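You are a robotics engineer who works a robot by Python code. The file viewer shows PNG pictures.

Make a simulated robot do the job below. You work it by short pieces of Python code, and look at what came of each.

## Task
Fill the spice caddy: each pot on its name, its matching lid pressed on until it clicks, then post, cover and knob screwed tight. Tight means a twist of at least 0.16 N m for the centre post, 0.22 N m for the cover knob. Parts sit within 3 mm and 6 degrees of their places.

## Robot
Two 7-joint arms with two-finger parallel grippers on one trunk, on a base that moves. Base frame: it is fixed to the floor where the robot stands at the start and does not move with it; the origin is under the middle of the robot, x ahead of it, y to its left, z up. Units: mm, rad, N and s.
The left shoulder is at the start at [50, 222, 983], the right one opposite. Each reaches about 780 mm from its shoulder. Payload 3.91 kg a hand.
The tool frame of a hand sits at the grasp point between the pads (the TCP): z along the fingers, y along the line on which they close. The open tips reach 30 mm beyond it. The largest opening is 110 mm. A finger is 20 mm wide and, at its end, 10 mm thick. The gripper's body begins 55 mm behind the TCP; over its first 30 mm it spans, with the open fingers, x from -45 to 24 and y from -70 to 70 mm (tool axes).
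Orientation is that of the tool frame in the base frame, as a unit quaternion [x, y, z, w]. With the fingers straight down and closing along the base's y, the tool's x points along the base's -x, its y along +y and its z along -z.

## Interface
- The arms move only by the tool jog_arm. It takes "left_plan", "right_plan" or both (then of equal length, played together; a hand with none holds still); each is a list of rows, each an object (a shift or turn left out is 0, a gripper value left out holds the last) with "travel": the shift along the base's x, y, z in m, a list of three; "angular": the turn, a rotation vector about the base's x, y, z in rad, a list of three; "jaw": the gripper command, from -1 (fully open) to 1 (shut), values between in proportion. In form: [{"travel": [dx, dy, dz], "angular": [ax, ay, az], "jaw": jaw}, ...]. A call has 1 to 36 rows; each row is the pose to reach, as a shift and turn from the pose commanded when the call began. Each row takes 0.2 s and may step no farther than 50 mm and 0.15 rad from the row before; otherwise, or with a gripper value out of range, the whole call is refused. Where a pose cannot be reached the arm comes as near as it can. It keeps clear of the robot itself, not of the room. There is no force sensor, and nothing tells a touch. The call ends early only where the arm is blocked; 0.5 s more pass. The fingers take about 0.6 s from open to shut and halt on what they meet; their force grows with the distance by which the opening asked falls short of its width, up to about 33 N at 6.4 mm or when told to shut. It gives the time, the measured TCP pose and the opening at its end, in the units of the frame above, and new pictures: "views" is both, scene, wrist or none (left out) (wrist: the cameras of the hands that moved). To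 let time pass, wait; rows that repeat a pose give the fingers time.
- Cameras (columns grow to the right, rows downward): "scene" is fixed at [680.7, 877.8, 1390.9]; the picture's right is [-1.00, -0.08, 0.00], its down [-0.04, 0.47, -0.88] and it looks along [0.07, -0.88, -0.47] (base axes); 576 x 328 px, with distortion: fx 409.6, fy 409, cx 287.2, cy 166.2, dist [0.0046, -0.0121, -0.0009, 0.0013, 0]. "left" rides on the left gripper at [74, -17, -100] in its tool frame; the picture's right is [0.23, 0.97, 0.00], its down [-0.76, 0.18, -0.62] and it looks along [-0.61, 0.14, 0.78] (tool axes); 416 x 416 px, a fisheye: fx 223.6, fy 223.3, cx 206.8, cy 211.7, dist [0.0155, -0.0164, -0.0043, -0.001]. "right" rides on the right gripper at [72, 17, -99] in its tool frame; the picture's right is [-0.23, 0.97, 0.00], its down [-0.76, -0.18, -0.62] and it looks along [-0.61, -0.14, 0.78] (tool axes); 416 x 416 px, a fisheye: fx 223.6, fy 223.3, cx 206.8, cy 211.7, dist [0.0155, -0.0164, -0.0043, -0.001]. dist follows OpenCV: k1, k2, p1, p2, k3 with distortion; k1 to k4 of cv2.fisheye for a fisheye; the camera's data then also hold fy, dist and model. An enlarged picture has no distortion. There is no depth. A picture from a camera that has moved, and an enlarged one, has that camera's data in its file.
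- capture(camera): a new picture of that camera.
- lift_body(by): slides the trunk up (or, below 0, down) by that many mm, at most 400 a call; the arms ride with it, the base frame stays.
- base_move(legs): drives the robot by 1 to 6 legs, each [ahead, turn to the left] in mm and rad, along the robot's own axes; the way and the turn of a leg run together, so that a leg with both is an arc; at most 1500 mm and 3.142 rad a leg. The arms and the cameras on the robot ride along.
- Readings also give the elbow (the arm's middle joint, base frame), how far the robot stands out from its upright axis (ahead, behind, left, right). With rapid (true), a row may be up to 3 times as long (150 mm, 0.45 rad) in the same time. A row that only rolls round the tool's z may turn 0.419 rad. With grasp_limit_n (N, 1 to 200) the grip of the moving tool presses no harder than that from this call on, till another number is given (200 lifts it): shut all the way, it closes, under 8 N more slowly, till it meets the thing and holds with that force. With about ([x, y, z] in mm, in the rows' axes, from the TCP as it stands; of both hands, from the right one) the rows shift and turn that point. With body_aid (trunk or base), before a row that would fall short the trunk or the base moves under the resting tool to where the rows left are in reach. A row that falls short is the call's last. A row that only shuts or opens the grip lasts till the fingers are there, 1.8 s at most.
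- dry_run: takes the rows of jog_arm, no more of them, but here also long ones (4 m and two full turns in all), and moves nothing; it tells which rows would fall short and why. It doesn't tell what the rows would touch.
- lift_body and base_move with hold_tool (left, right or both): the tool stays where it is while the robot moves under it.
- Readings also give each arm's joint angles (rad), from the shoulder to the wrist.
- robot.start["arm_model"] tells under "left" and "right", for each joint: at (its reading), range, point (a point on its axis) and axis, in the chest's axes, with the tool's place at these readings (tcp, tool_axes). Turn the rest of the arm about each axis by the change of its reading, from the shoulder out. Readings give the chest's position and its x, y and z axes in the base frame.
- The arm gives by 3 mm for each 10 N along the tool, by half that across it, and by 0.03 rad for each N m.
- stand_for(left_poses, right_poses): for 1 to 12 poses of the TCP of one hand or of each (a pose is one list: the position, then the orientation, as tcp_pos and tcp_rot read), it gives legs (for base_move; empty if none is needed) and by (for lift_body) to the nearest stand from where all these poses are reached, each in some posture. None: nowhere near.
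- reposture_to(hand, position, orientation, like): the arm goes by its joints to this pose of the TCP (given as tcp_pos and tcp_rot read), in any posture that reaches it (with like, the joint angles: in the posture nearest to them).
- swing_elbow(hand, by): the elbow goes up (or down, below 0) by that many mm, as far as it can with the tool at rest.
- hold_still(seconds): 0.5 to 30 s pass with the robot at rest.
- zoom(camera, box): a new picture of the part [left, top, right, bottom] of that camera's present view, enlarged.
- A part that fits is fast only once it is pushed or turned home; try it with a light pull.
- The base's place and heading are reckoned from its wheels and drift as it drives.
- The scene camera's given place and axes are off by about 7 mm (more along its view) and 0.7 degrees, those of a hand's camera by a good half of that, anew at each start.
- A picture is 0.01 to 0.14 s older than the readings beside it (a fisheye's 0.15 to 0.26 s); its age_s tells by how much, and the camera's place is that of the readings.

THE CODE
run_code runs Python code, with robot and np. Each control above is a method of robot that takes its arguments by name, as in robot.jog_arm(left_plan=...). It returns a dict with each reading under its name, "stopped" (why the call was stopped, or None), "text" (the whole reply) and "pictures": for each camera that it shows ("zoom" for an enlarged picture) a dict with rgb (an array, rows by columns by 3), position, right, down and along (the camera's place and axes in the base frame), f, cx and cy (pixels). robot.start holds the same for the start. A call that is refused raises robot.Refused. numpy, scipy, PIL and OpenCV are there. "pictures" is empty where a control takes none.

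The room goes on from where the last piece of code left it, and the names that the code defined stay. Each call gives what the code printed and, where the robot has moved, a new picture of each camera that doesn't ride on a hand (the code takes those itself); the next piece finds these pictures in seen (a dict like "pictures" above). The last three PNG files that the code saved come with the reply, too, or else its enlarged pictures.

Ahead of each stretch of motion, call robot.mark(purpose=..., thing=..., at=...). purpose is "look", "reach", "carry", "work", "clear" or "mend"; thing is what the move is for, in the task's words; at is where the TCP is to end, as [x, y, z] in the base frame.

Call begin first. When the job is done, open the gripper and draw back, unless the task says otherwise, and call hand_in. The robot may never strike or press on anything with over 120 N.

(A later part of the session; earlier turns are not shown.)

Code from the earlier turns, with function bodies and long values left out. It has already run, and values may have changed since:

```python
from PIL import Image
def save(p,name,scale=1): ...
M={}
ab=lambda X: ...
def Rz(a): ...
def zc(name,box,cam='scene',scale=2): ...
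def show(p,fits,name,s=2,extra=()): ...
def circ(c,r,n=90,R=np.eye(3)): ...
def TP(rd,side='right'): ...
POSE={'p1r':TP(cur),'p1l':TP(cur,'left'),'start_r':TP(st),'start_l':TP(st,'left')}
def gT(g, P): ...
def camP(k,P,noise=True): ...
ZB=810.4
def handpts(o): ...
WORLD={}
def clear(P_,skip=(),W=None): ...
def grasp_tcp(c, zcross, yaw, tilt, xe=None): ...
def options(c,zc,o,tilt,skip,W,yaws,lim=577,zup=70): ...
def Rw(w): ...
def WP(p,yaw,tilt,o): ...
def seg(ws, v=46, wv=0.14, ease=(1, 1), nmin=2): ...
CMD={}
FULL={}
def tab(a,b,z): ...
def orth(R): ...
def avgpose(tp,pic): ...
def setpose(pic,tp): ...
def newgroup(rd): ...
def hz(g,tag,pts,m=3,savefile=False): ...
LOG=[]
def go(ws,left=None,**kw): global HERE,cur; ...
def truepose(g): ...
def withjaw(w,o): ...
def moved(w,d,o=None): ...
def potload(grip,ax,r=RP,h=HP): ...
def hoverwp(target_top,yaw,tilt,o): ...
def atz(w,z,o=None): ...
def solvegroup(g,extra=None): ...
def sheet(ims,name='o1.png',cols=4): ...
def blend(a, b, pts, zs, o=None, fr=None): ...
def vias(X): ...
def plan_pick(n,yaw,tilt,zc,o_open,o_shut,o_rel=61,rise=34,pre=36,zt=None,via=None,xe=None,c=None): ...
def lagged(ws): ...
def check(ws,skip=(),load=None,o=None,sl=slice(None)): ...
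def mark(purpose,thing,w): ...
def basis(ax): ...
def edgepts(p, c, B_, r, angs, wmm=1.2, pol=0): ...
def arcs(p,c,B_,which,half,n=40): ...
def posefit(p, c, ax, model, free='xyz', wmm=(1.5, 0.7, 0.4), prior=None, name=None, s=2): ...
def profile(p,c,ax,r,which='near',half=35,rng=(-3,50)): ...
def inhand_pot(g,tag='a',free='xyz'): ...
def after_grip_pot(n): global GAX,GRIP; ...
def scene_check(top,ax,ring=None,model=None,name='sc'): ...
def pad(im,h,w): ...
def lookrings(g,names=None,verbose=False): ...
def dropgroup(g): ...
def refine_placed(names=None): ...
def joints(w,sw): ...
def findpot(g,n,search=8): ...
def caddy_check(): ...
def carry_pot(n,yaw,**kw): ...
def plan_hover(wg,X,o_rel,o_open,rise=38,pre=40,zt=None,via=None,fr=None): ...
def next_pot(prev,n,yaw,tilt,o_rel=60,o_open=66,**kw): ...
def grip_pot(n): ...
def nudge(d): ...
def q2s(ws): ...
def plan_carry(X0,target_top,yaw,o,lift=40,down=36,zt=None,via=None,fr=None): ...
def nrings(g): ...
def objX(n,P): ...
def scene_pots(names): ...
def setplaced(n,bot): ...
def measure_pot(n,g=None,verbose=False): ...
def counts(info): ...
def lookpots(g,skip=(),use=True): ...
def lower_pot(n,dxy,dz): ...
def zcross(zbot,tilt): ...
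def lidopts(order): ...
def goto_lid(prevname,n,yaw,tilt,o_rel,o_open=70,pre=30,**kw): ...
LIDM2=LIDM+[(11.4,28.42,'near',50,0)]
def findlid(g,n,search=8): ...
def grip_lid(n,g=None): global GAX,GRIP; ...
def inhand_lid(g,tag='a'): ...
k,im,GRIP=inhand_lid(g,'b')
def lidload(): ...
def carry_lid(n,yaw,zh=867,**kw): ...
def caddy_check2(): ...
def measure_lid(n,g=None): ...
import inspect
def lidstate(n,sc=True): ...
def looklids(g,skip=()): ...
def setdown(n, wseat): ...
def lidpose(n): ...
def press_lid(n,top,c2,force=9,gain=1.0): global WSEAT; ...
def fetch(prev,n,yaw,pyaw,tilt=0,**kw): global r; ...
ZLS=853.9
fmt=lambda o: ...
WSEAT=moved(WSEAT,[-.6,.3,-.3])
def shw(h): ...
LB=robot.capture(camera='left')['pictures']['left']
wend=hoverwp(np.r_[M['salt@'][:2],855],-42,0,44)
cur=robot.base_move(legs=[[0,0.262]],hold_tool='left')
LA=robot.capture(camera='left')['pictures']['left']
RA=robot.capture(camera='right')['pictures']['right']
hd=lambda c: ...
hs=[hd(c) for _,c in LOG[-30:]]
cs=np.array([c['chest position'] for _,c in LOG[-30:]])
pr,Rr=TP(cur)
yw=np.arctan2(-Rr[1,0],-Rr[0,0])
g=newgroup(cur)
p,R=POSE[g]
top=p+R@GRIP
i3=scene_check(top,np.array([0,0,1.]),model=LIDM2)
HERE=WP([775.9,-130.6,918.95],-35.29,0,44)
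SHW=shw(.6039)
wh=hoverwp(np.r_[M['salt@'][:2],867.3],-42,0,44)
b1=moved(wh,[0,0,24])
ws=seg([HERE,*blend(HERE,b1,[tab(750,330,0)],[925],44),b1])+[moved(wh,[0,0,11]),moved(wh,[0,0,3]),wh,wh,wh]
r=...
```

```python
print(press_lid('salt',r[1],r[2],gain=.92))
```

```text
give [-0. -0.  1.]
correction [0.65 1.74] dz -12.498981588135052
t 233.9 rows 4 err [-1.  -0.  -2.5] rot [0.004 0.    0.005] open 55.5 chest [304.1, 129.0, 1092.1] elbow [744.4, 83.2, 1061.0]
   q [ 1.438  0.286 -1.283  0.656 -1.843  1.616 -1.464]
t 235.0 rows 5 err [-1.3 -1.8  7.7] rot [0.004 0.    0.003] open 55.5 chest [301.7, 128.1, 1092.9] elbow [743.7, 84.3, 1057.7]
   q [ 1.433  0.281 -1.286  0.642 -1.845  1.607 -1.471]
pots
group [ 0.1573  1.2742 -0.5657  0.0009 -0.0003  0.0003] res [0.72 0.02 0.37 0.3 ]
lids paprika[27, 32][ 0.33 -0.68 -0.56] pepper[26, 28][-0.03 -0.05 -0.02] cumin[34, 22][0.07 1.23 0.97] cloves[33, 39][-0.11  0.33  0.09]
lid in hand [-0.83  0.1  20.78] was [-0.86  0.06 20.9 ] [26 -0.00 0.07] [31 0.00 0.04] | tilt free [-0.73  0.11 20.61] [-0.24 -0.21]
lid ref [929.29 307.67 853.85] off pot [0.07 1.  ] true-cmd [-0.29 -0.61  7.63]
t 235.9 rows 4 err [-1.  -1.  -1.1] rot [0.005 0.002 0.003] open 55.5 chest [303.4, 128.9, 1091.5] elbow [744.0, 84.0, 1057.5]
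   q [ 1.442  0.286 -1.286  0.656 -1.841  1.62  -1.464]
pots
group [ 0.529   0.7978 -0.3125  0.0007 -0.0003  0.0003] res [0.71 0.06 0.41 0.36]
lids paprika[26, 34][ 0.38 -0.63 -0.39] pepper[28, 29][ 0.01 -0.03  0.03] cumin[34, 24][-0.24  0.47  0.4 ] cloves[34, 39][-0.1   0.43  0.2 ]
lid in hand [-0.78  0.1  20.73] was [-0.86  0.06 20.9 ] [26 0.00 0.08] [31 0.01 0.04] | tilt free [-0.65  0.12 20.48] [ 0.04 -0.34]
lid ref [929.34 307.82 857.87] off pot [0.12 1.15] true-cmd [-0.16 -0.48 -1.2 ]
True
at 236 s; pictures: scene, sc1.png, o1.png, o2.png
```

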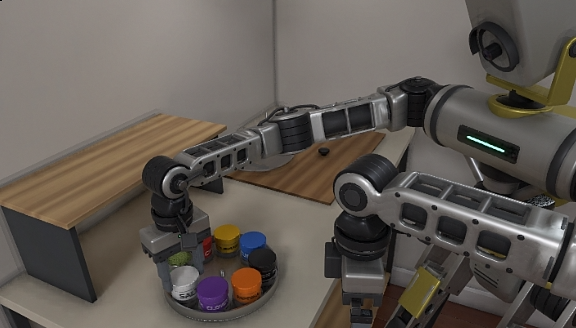

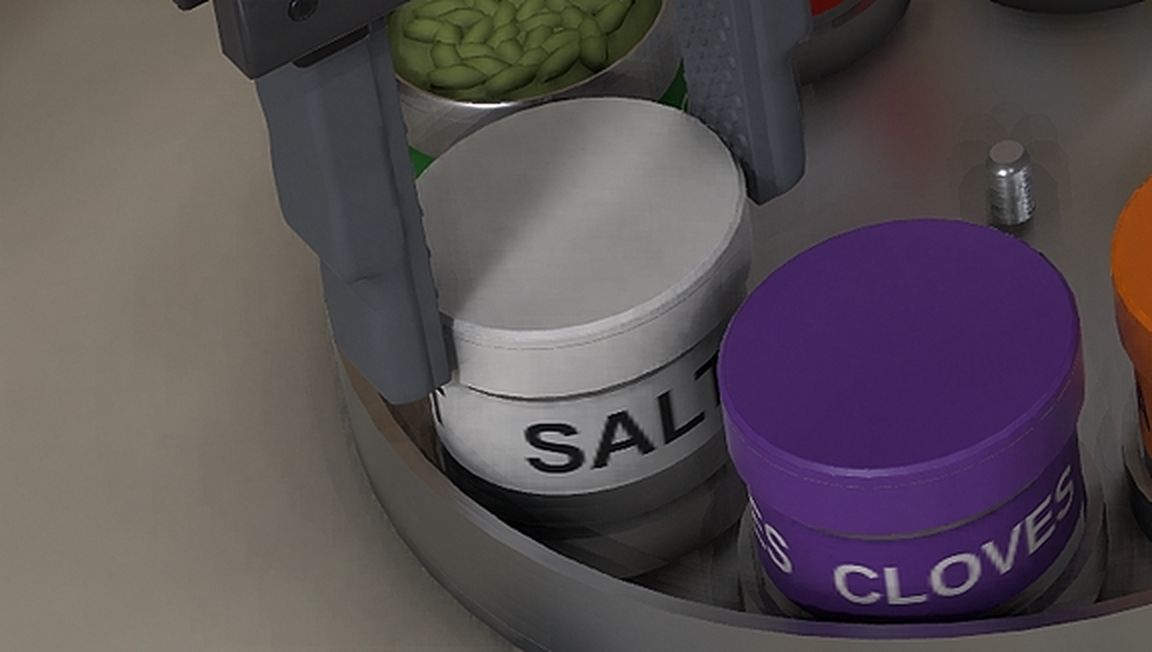

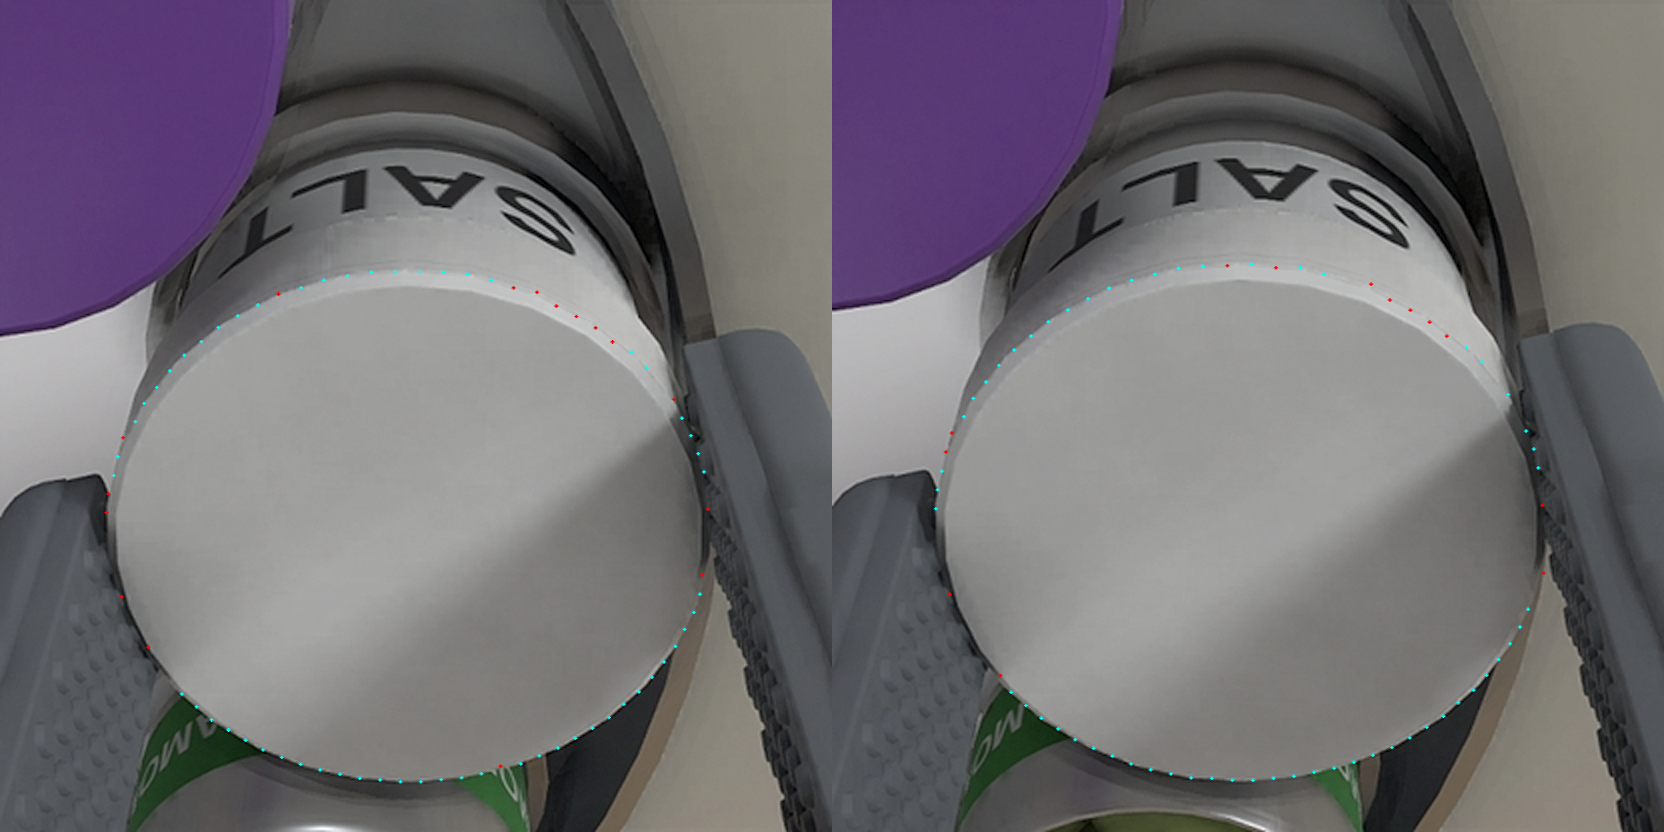

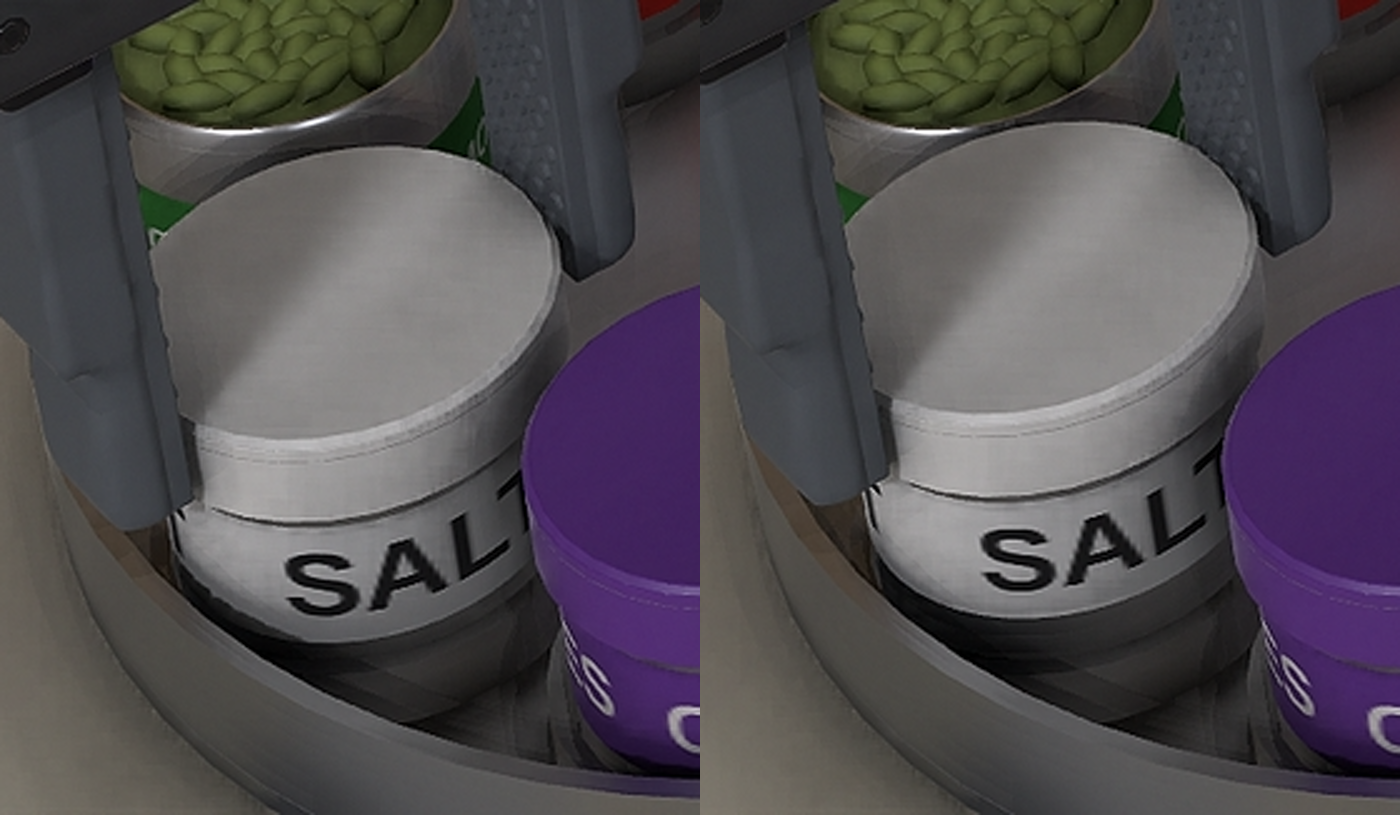

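```python
WSEAT=moved(WSEAT,[0,-.5,0])
top=setdown('salt',WSEAT);print(M['Ssalt'])
BIAS=np.array([0.,-.3,-.6])
for tl in (0,5,8,12):
    for o in (66,):
        print(tl,o,'pick',fmt(options(M['Lcardamom'],zcross(ZB,tl),o,tl,('Lcardamom',),WORLD,range(-90,-44,5),lim=574,zup=60)))
    print(tl,'place',fmt(options(np.r_[M['cardamom@'][:2],0],zcross(ZLS-11.4,tl),64,tl,('cardamom',),WORLD,range(-100,-69,5),zup=50,lim=577)))
print(M['Lcardamom'],M['post'],M['cover'],ab(M['cardamom@']))
```

```text
t 236.6 rows 3 err [-0.1 -1.1 -0.4] rot [0.003 0.001 0.003] open 55.5 chest [303.2, 128.8, 1091.6] elbow [747.6, 84.1, 1058.8]
   q [ 1.435  0.284 -1.288  0.651 -1.843  1.611 -1.466]
pots
group [0.0436 0.8551 1.0488 0.0003 0.0002 0.0004] res [0.77 0.08 0.41 0.27]
lids paprika[27, 34][ 0.28 -0.83 -0.72] pepper[25, 27][-0.11 -0.25 -0.27] cumin[31, 21][-0.38  0.46  0.31] cloves[33, 38][-0.16  0.27  0.07]
lid in hand [-0.79  0.08 20.78] was [-0.86  0.06 20.9 ] [27 0.02 0.07] [33 -0.01 0.05] | tilt free [-0.7   0.08 20.57] [-0.09 -0.35]
set down: lid ref [929.4  307.48 855.03] off pot [0.18 0.81] true-cmd [-0.09 -0.27  1.01]
[929.02 307.42 815.73]
0 66 pick [(-90, 547, 4.0, 'pin'), (-85, 547, 3.0, 'pin'), (-80, 547, 3.0, 'pin'), (-75, 547, 4.8, 'pin'), (-70, 547, 7.2, 'pin'), (-65, 547, 10.6, 'pin'), (-60, 547, 8.8, 'cover'), (-55, 547, 6.9, 'cover'), (-50, 547, 5.4, 'cover'), (-45, 547, 4.3, 'cover')]
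0 place [(-100, 560, 12.8, 'salt'), (-95, 560, 15.7, 'salt'), (-90, 560, 18.1, 'caddy'), (-85, 560, 18.1, 'caddy'), (-80, 560, 16.5, 'chilli'), (-75, 560, 13.6, 'chilli'), (-70, 560, 10.4, 'chilli')]
5 66 pick [(-90, 533, 7.7, 'pin'), (-85, 532, 7.6, 'pin'), (-80, 532, 9.5, 'pin'), (-75, 531, 12.4, 'pin'), (-70, 530, 13.6, 'cover'), (-65, 530, 11.0, 'cover'), (-60, 529, 8.7, 'cover'), (-55, 529, 6.8, 'cover'), (-50, 529, 5.3, 'cover'), (-45, 529, 4.2, 'cover')]
5 place [(-100, 572, 12.9, 'salt'), (-95, 570, 15.8, 'salt'), (-90, 569, 18.1, 'caddy'), (-85, 568, 18.1, 'caddy'), (-80, 566, 15.6, 'chilli'), (-75, 565, 12.7, 'chilli'), (-70, 563, 9.4, 'chilli')]
8 66 pick [(-90, 525, 10.3, 'pin'), (-85, 524, 11.2, 'pin'), (-80, 522, 13.9, 'pin'), (-75, 521, 15.9, 'cover'), (-70, 520, 13.4, 'cover'), (-65, 519, 10.8, 'cover'), (-60, 519, 8.7, 'cover'), (-55, 518, 6.8, 'cover'), (-50, 518, 5.3, 'cover'), (-45, 518, 4.2, 'cover')]
8 place [(-95, 577, 15.7, 'salt'), (-90, 575, 18.1, 'caddy'), (-85, 573, 17.9, 'chilli'), (-80, 570, 15.1, 'chilli'), (-75, 568, 12.1, 'chilli'), (-70, 565, 8.9, 'chilli')]
12 66 pick [(-90, 515, 14.6, 'pin'), (-85, 513, 16.7, 'pin'), (-80, 511, 17.5, 'cover'), (-75, 509, 15.0, 'cover'), (-70, 507, 13.1, 'cover'), (-65, 506, 10.6, 'cover'), (-60, 505, 8.4, 'cover'), (-55, 504, 6.6, 'cover'), (-50, 504, 5.3, 'cover'), (-45, 504, 4.2, 'cover')]
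12 place [(-80, 576, 14.4, 'chilli'), (-75, 572, 11.5, 'chilli'), (-70, 569, 8.2, 'chilli')]
[ 819.48 -442.85  821.86] [ 874.01 -480.58  893.35] [ 881.32 -290.31  841.76] [807.2  570.43]
at 237 s; pictures: scene, 944_zoom.png, 945_zoom.png, 946_zoom.png
```

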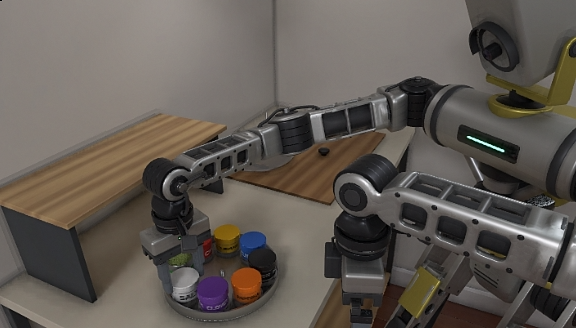

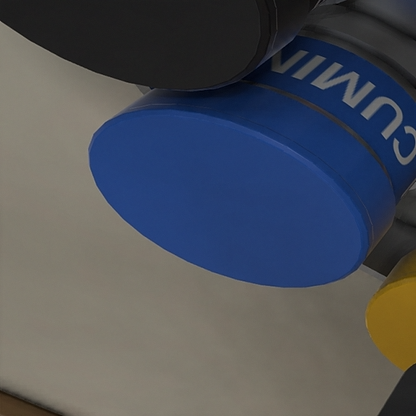

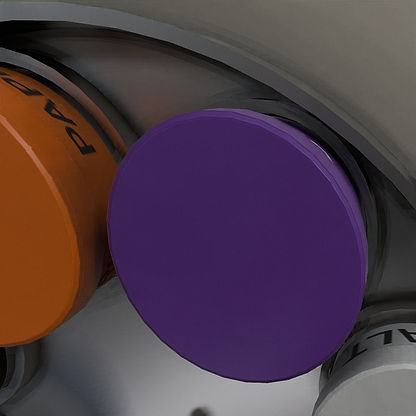

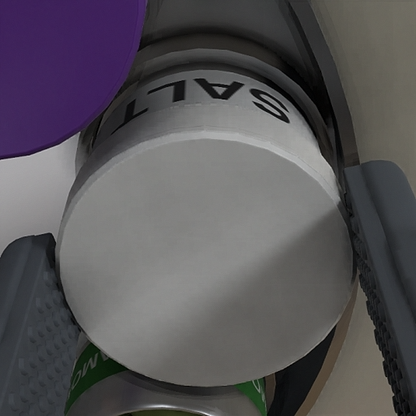

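```python
tilt,yaw=6,-72
p,_=grasp_tcp(M['Lcardamom'],zcross(ZB,tilt),np.radians(yaw),np.radians(tilt));wg=WP(p-BIAS,yaw,tilt,66)
ws=plan_hover(wg,M['Lcardamom'],64,64,pre=30)
W3={k:WORLD[k] for k in('post','pin','hub','cover','knob')}
cl=[round(float(clear(handpts(66)@Rw(w).T+w[:3],(),W3)[0])) for w in lagged(ws+[moved(wg,[0,0,14]),wg,wg])];print(cl)
ws=ws[:3]+[withjaw(w,67.5) for w in ws[3:]]
if min(cl)>=11 and check(ws+[moved(wg,[0,0,14]),wg]):
    mark('clear','salt lid',ws[2]);go(ws[:1]);mark('reach','cardamom lid',wg);go(ws[1:])
    g=newgroup(cur);c2,k,im=findlid(g,'cardamom');save(FULL[g],'full.png',2);Image.fromarray(im).save('o1.png');GP4=g
    zc('sc',[225,95,325,175])
```

```text
[79, 79, 79, 79, 79, 79, 79, 81, 83, 85, 88, 91, 94, 96, 98, 100, 101, 102, 102, 102, 101, 99, 96, 93, 89, 84, 79, 74, 71, 75, 86, 83, 79, 78, 78, 78, 78, 77, 76, 71, 64, 54, 44, 34, 27, 24, 23, 22, 22, 22, 22, 22, 21, 18, 16, 15, 15, 14, 14]
rows 28 clear (3.3, 'salt', 3) reach 307..568
every row is in reach
t 237.2 rows 1 err [-0.1 -0.2  0.3] rot [0.003 0.001 0.003] open 63.5 chest [303.3, 128.9, 1091.5] elbow [745.0, 85.6, 1057.5]
   q [ 1.433  0.283 -1.288  0.651 -1.843  1.609 -1.466]
t 242.3 rows 25 err [-0.7  1.3 -1.9] rot [0.001 0.003 0.01 ] open 67.5 chest [303.3, 128.4, 1089.0] elbow [548.3, -311.7, 1114.8]
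   q [ 1.325  1.979 -1.621  1.072 -1.435  1.314 -2.203]
cardamom lid seen [ 820.56 -443.32  821.05] d [ 1.08 -0.47 -0.81] [33 -0.00 0.06] [31 0.01 0.08] | plane fit [1.01 0.05 0.  ] 28.28474589793576
at 242 s; pictures: scene, full.png, o1.png, sc.png
```

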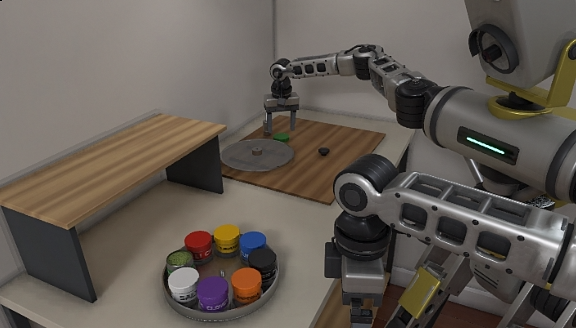

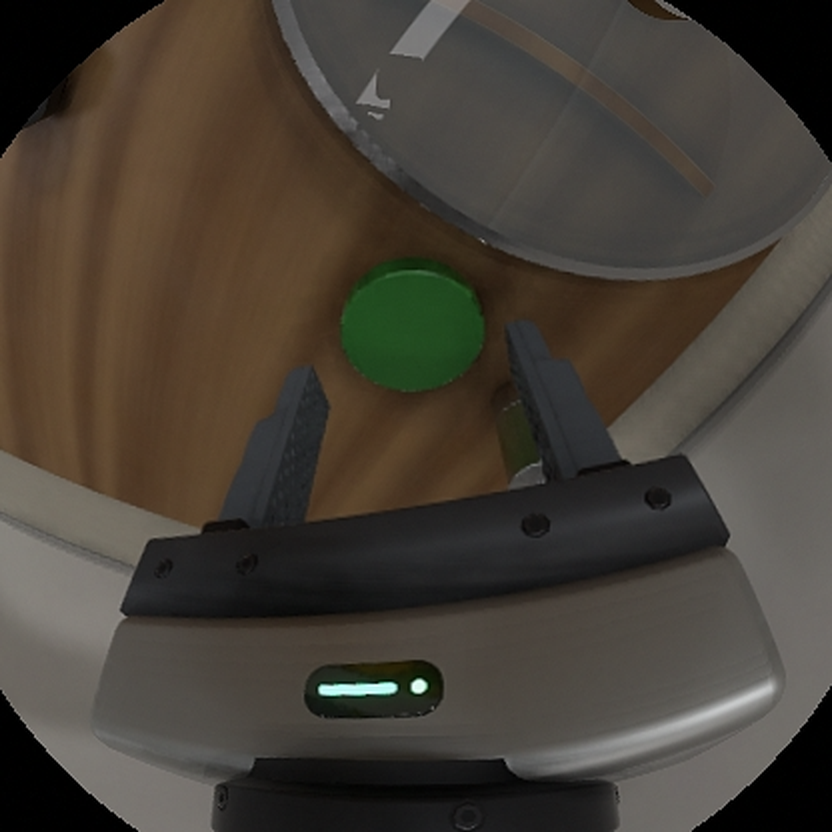

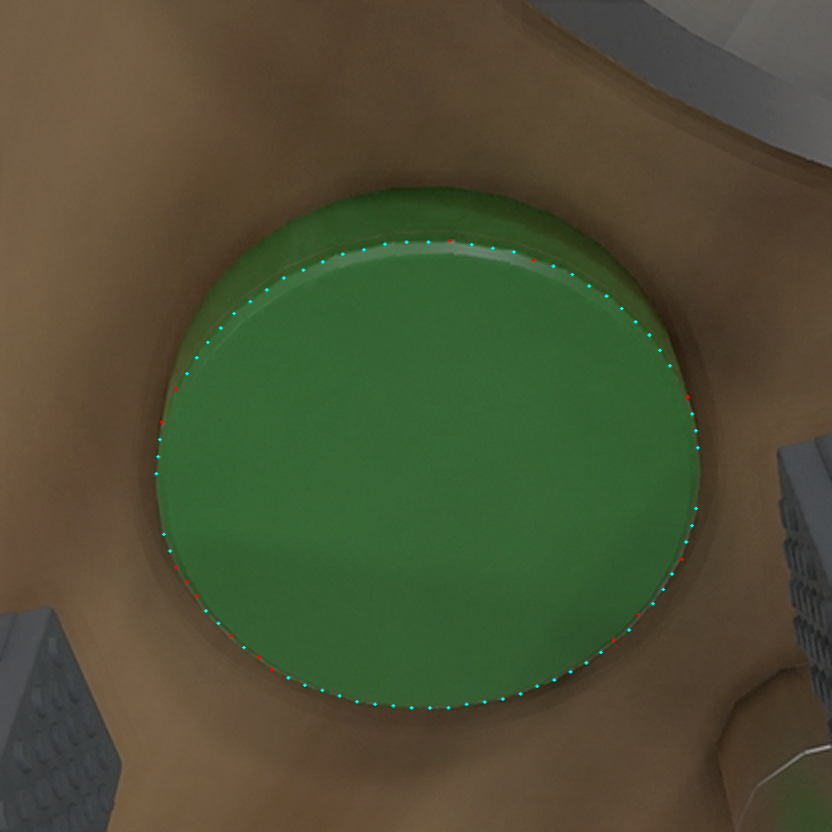

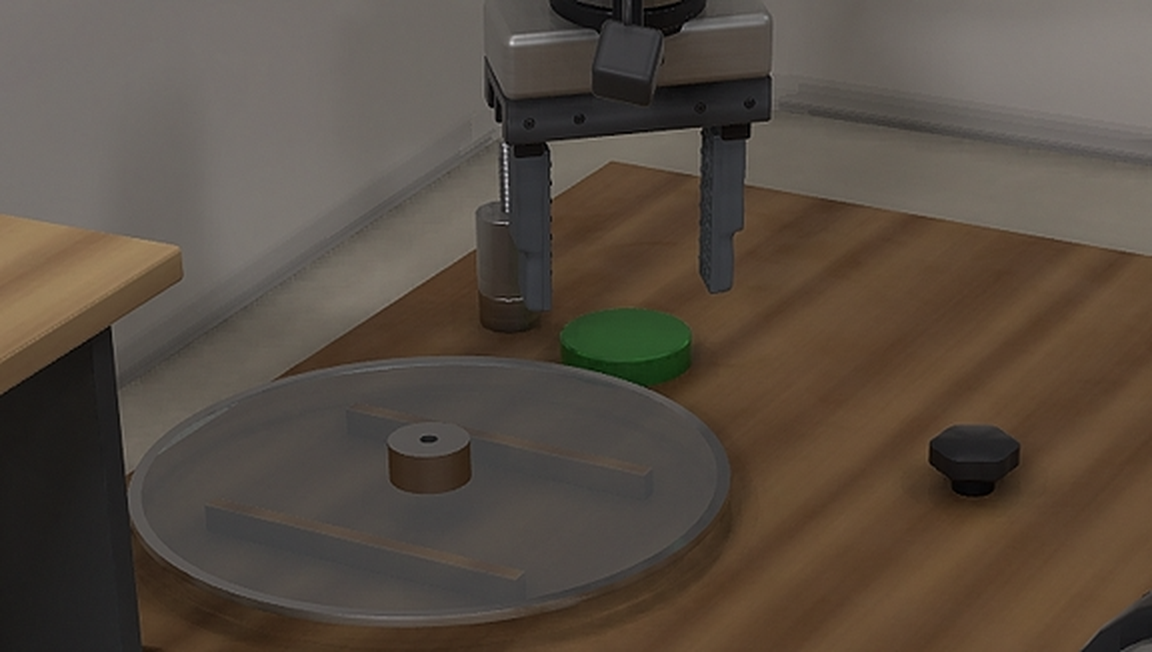

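```python
g=grip_lid('cardamom',g);print(g)
if g:
    ws=plan_carry(M['Lcardamom'],np.r_[M['cardamom@'][:2],867],-83,44,lift=55,down=24,zt=925)
    cl=[round(float(clear(np.vstack([handpts(56),lidload()])@Rw(w).T+w[:3])[0])) for w in lagged(ws)];print(cl)
    if min(cl[:40])>=12: r=carry_lid('cardamom',-83,lift=55);print(r)
```

```text
cardamom lid seen [ 820.55 -443.29  821.09] d [ 1.07 -0.44 -0.77] [33 -0.02 0.06] [31 0.01 0.06] | plane fit [1.01 0.05 0.  ] 28.283595804183907
descend [  1.13  -0.98 -28.92]
t 243.4 rows 4 err [ 0.3 -1.1 -2.3] rot [-0.     0.001  0.01 ] open 67.5 chest [303.3, 128.4, 1089.0] elbow [558.7, -310.6, 1107.0]
   q [ 1.346  1.944 -1.738  1.037 -1.388  1.229 -2.215]
t 244.0 rows 1 err [ 0.3 -1.1 -2.3] rot [-0.     0.001  0.007] open 55.6 chest [303.3, 128.4, 1089.0] elbow [558.7, -310.6, 1107.0]
   q [ 1.346  1.944 -1.738  1.037 -1.388  1.229 -2.215]
lid in hand [ 0.43  0.11 21.03] was [ 0.63  0.15 20.8 ] [30 0.00 0.05] [33 -0.01 0.05] | tilt free [ 0.54  0.17 20.85] [-0.05 -0.19]
p85
[16, 18, 18, 19, 23, 24, 26, 33, 44, 50, 54, 58, 62, 65, 66, 67, 67, 67, 67, 67, 67, 70, 76, 81, 75, 73, 77, 81, 85, 87, 88, 85, 65, 48, 36, 33, 32, 31, 30, 29, 28, 27, 26, 25, 23, 20, 14, 10, 8, 6, 6, 5, 5, 5, 5]
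rows 27 clear (5.5, 'cardamom', 54) reach 306..568
every row is in reach
caddy wall [-0.16  0.47] [8 -0.22 0.22] [25 0.00 0.09] pots moved [0.5 0.4 0.3 0.3 1.  0.4]
t 249.5 rows 27 err [ 0.4 -1.1 -1. ] rot [-0.002  0.005  0.001] open 55.6 chest [302.8, 129.9, 1093.8] elbow [752.6, 62.6, 1069.4]
   q [ 1.471  0.358 -1.346  0.637 -1.855  1.681 -0.831]
pots
group [ 0.1434  0.712  -1.0738  0.0016  0.0004 -0.0004] res [0.3  0.81 0.08 0.28 0.25 0.38]
lids paprika[30, 29][ 0.89 -0.48  0.15] pepper[34, 24][0.38 0.1  0.23] cumin[36, 24][0.42 0.71 0.65] cloves[21, 28][-0.11  0.24  0.06] salt[16, 40][-0.32  0.02 -1.28]
group [ 0.1451  0.6577 -0.8185  0.0011 -0.0005 -0.0011] res [0.77 0.11 0.34 0.25 0.26]
lid in hand [ 0.27 -0.11 21.56] was [ 0.43  0.11 21.03] [21 -0.05 0.13] [36 0.01 0.05] | tilt free [ 0.63 -0.1  20.96] [ 0.08 -0.31]
own pot [ 0.76 -0.5   0.  ] [31 0.04 0.06] [24 -0.05 0.06]
lid ref [956.16 251.01 866.31] off pot [0.02 0.35] axis [0.1  0.11] true-cmd [ 0.29 -0.19 -1.29]
scene says [-0.78  1.08 -0.  ] [7 0.25 0.25] [12 -0.18 0.20] [18 -0.15 0.15]
('p86', array([956.16, 251.01, 866.31]), array([956.87, 250.13, 851.7 ]))
at 250 s; pictures: scene, cd.png, sc.png, o1.png
```

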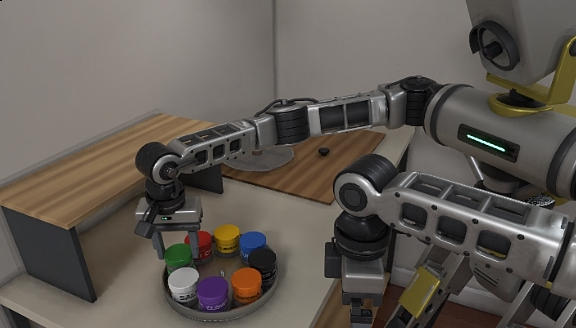

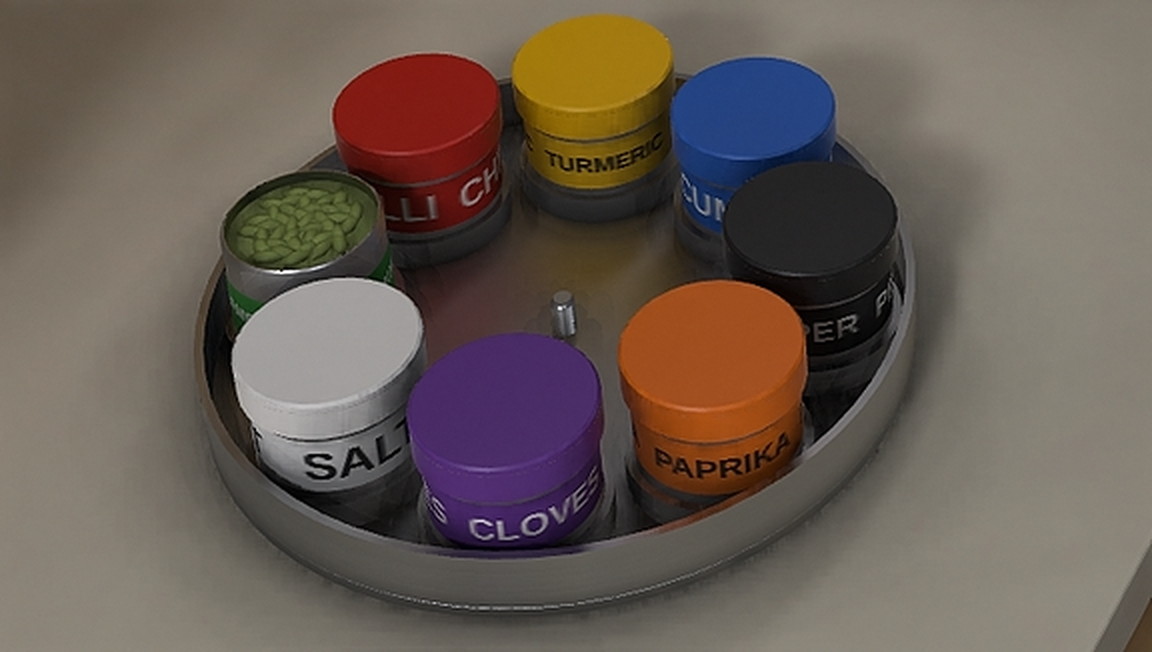

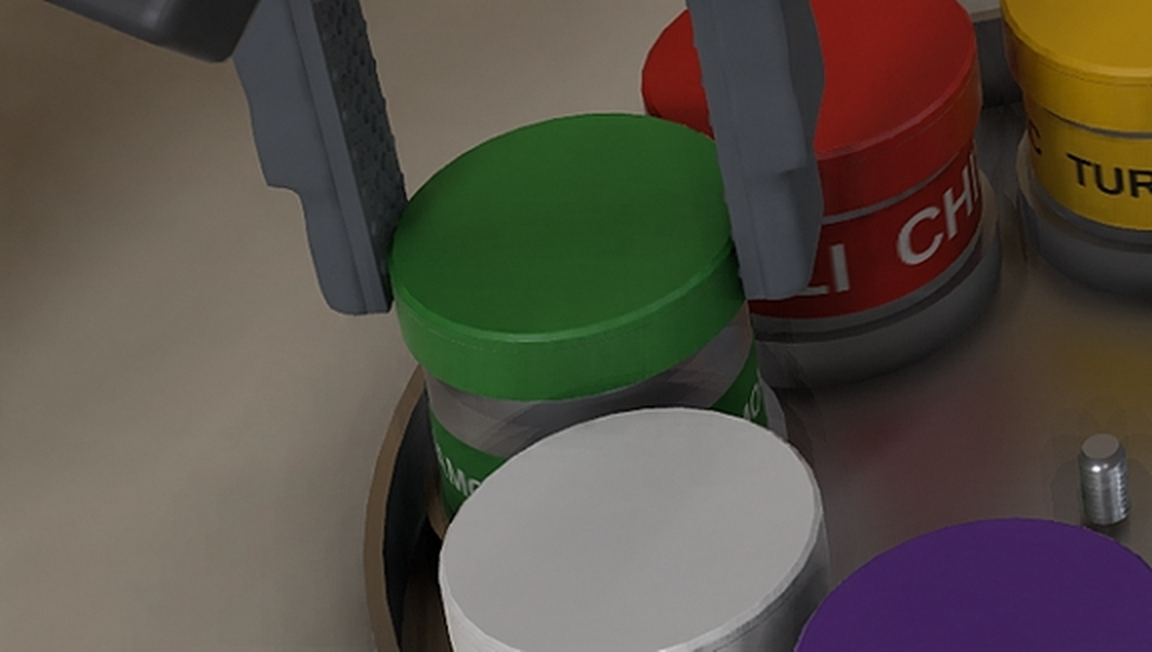

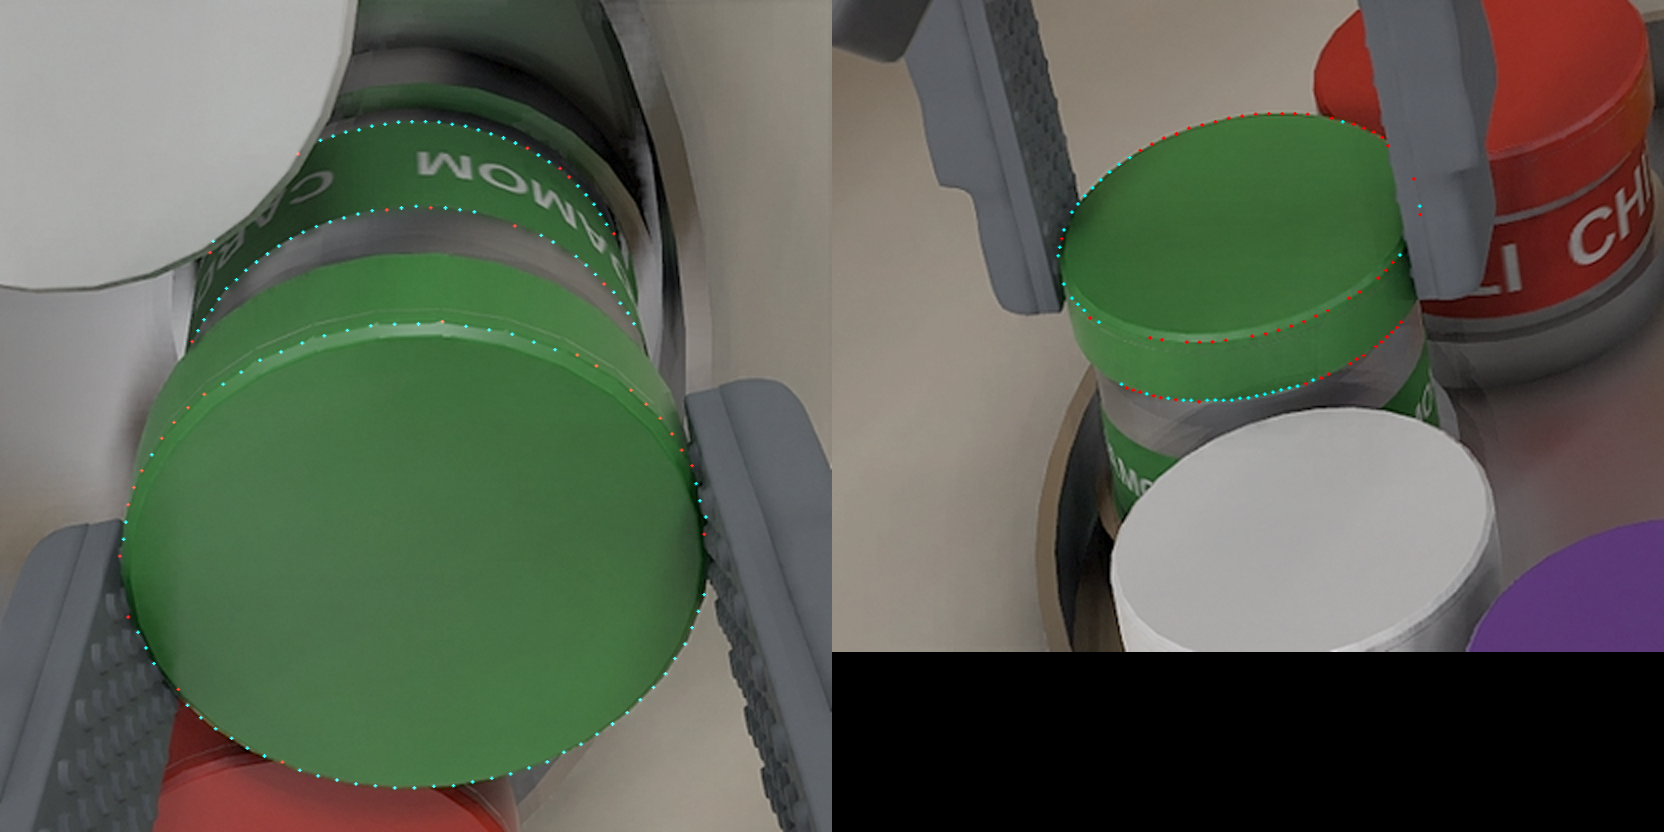

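```python
print(press_lid('cardamom',r[1],1.8*r[2]-.8*M['cardamom@']))
```

```text
give [-0.01  0.05  1.  ]
correction [ 0.64 -0.83] dz -12.407887195720036
t 250.8 rows 4 err [-0.1 -0.5 -2.1] rot [-0.002  0.005  0.001] open 55.6 chest [302.8, 129.9, 1093.8] elbow [754.8, 68.0, 1065.1]
   q [ 1.457  0.354 -1.349  0.627 -1.857  1.665 -0.838]
t 251.9 rows 5 err [-2.3  0.2  6.9] rot [ 0.004 -0.     0.003] open 55.6 chest [301.4, 128.2, 1093.5] elbow [753.1, 63.5, 1064.7]
   q [ 1.449  0.36  -1.349  0.635 -1.859  1.653 -0.833]
pots
group [ 1.3593  0.2151 -0.0631  0.0005 -0.0001 -0.0006] res [0.76 0.03 0.24 0.25 0.17]
lids paprika[24, 21][ 1.26 -0.26  0.5 ] pepper[32, 22][0.49 0.32 0.35] cumin[34, 12][0.79 1.18 0.94] cloves[22, 28][-0.52  0.11 -0.32] salt[23, 24][-0.06  0.09 -0.32]
lid in hand [ 0.34 -0.06 21.33] was [ 0.43  0.11 21.03] [25 -0.03 0.08] [36 0.01 0.05] | tilt free [ 0.44  0.   21.19] [ 0.17 -0.29]
lid ref [955.88 249.96 853.15] off pot [-0.23 -0.67] true-cmd [-0.77  0.38  7.26]
t 252.8 rows 4 err [-0.7 -1.4 -1.1] rot [-0.003  0.003  0.001] open 55.6 chest [302.6, 129.3, 1093.4] elbow [752.8, 65.6, 1064.8]
   q [ 1.456  0.363 -1.349  0.642 -1.855  1.665 -0.831]
pots
group [ 0.2254 -0.1853 -0.1882  0.001  -0.0003  0.0002] res [0.76 0.06 0.44 0.21 0.22]
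lids paprika[31, 24][ 1.21 -0.4   0.43] pepper[32, 20][0.52 0.26 0.39] cumin[34, 21][0.66 1.19 1.08] cloves[18, 23][-0.2   0.18 -0.08] salt[15, 35][-0.4   0.04 -1.15]
lid in hand [ 0.3  -0.11 21.44] was [ 0.43  0.11 21.03] [23 -0.02 0.10] [35 0.01 0.05] | tilt free [ 0.63 -0.05 20.86] [ 0.15 -0.27]
lid ref [956.27 249.01 857.02] off pot [ 0.16 -1.62] true-cmd [-0.21 -0.88 -1.57]
True
at 253 s; pictures: scene, sc1.png, o1.png, o2.png
```

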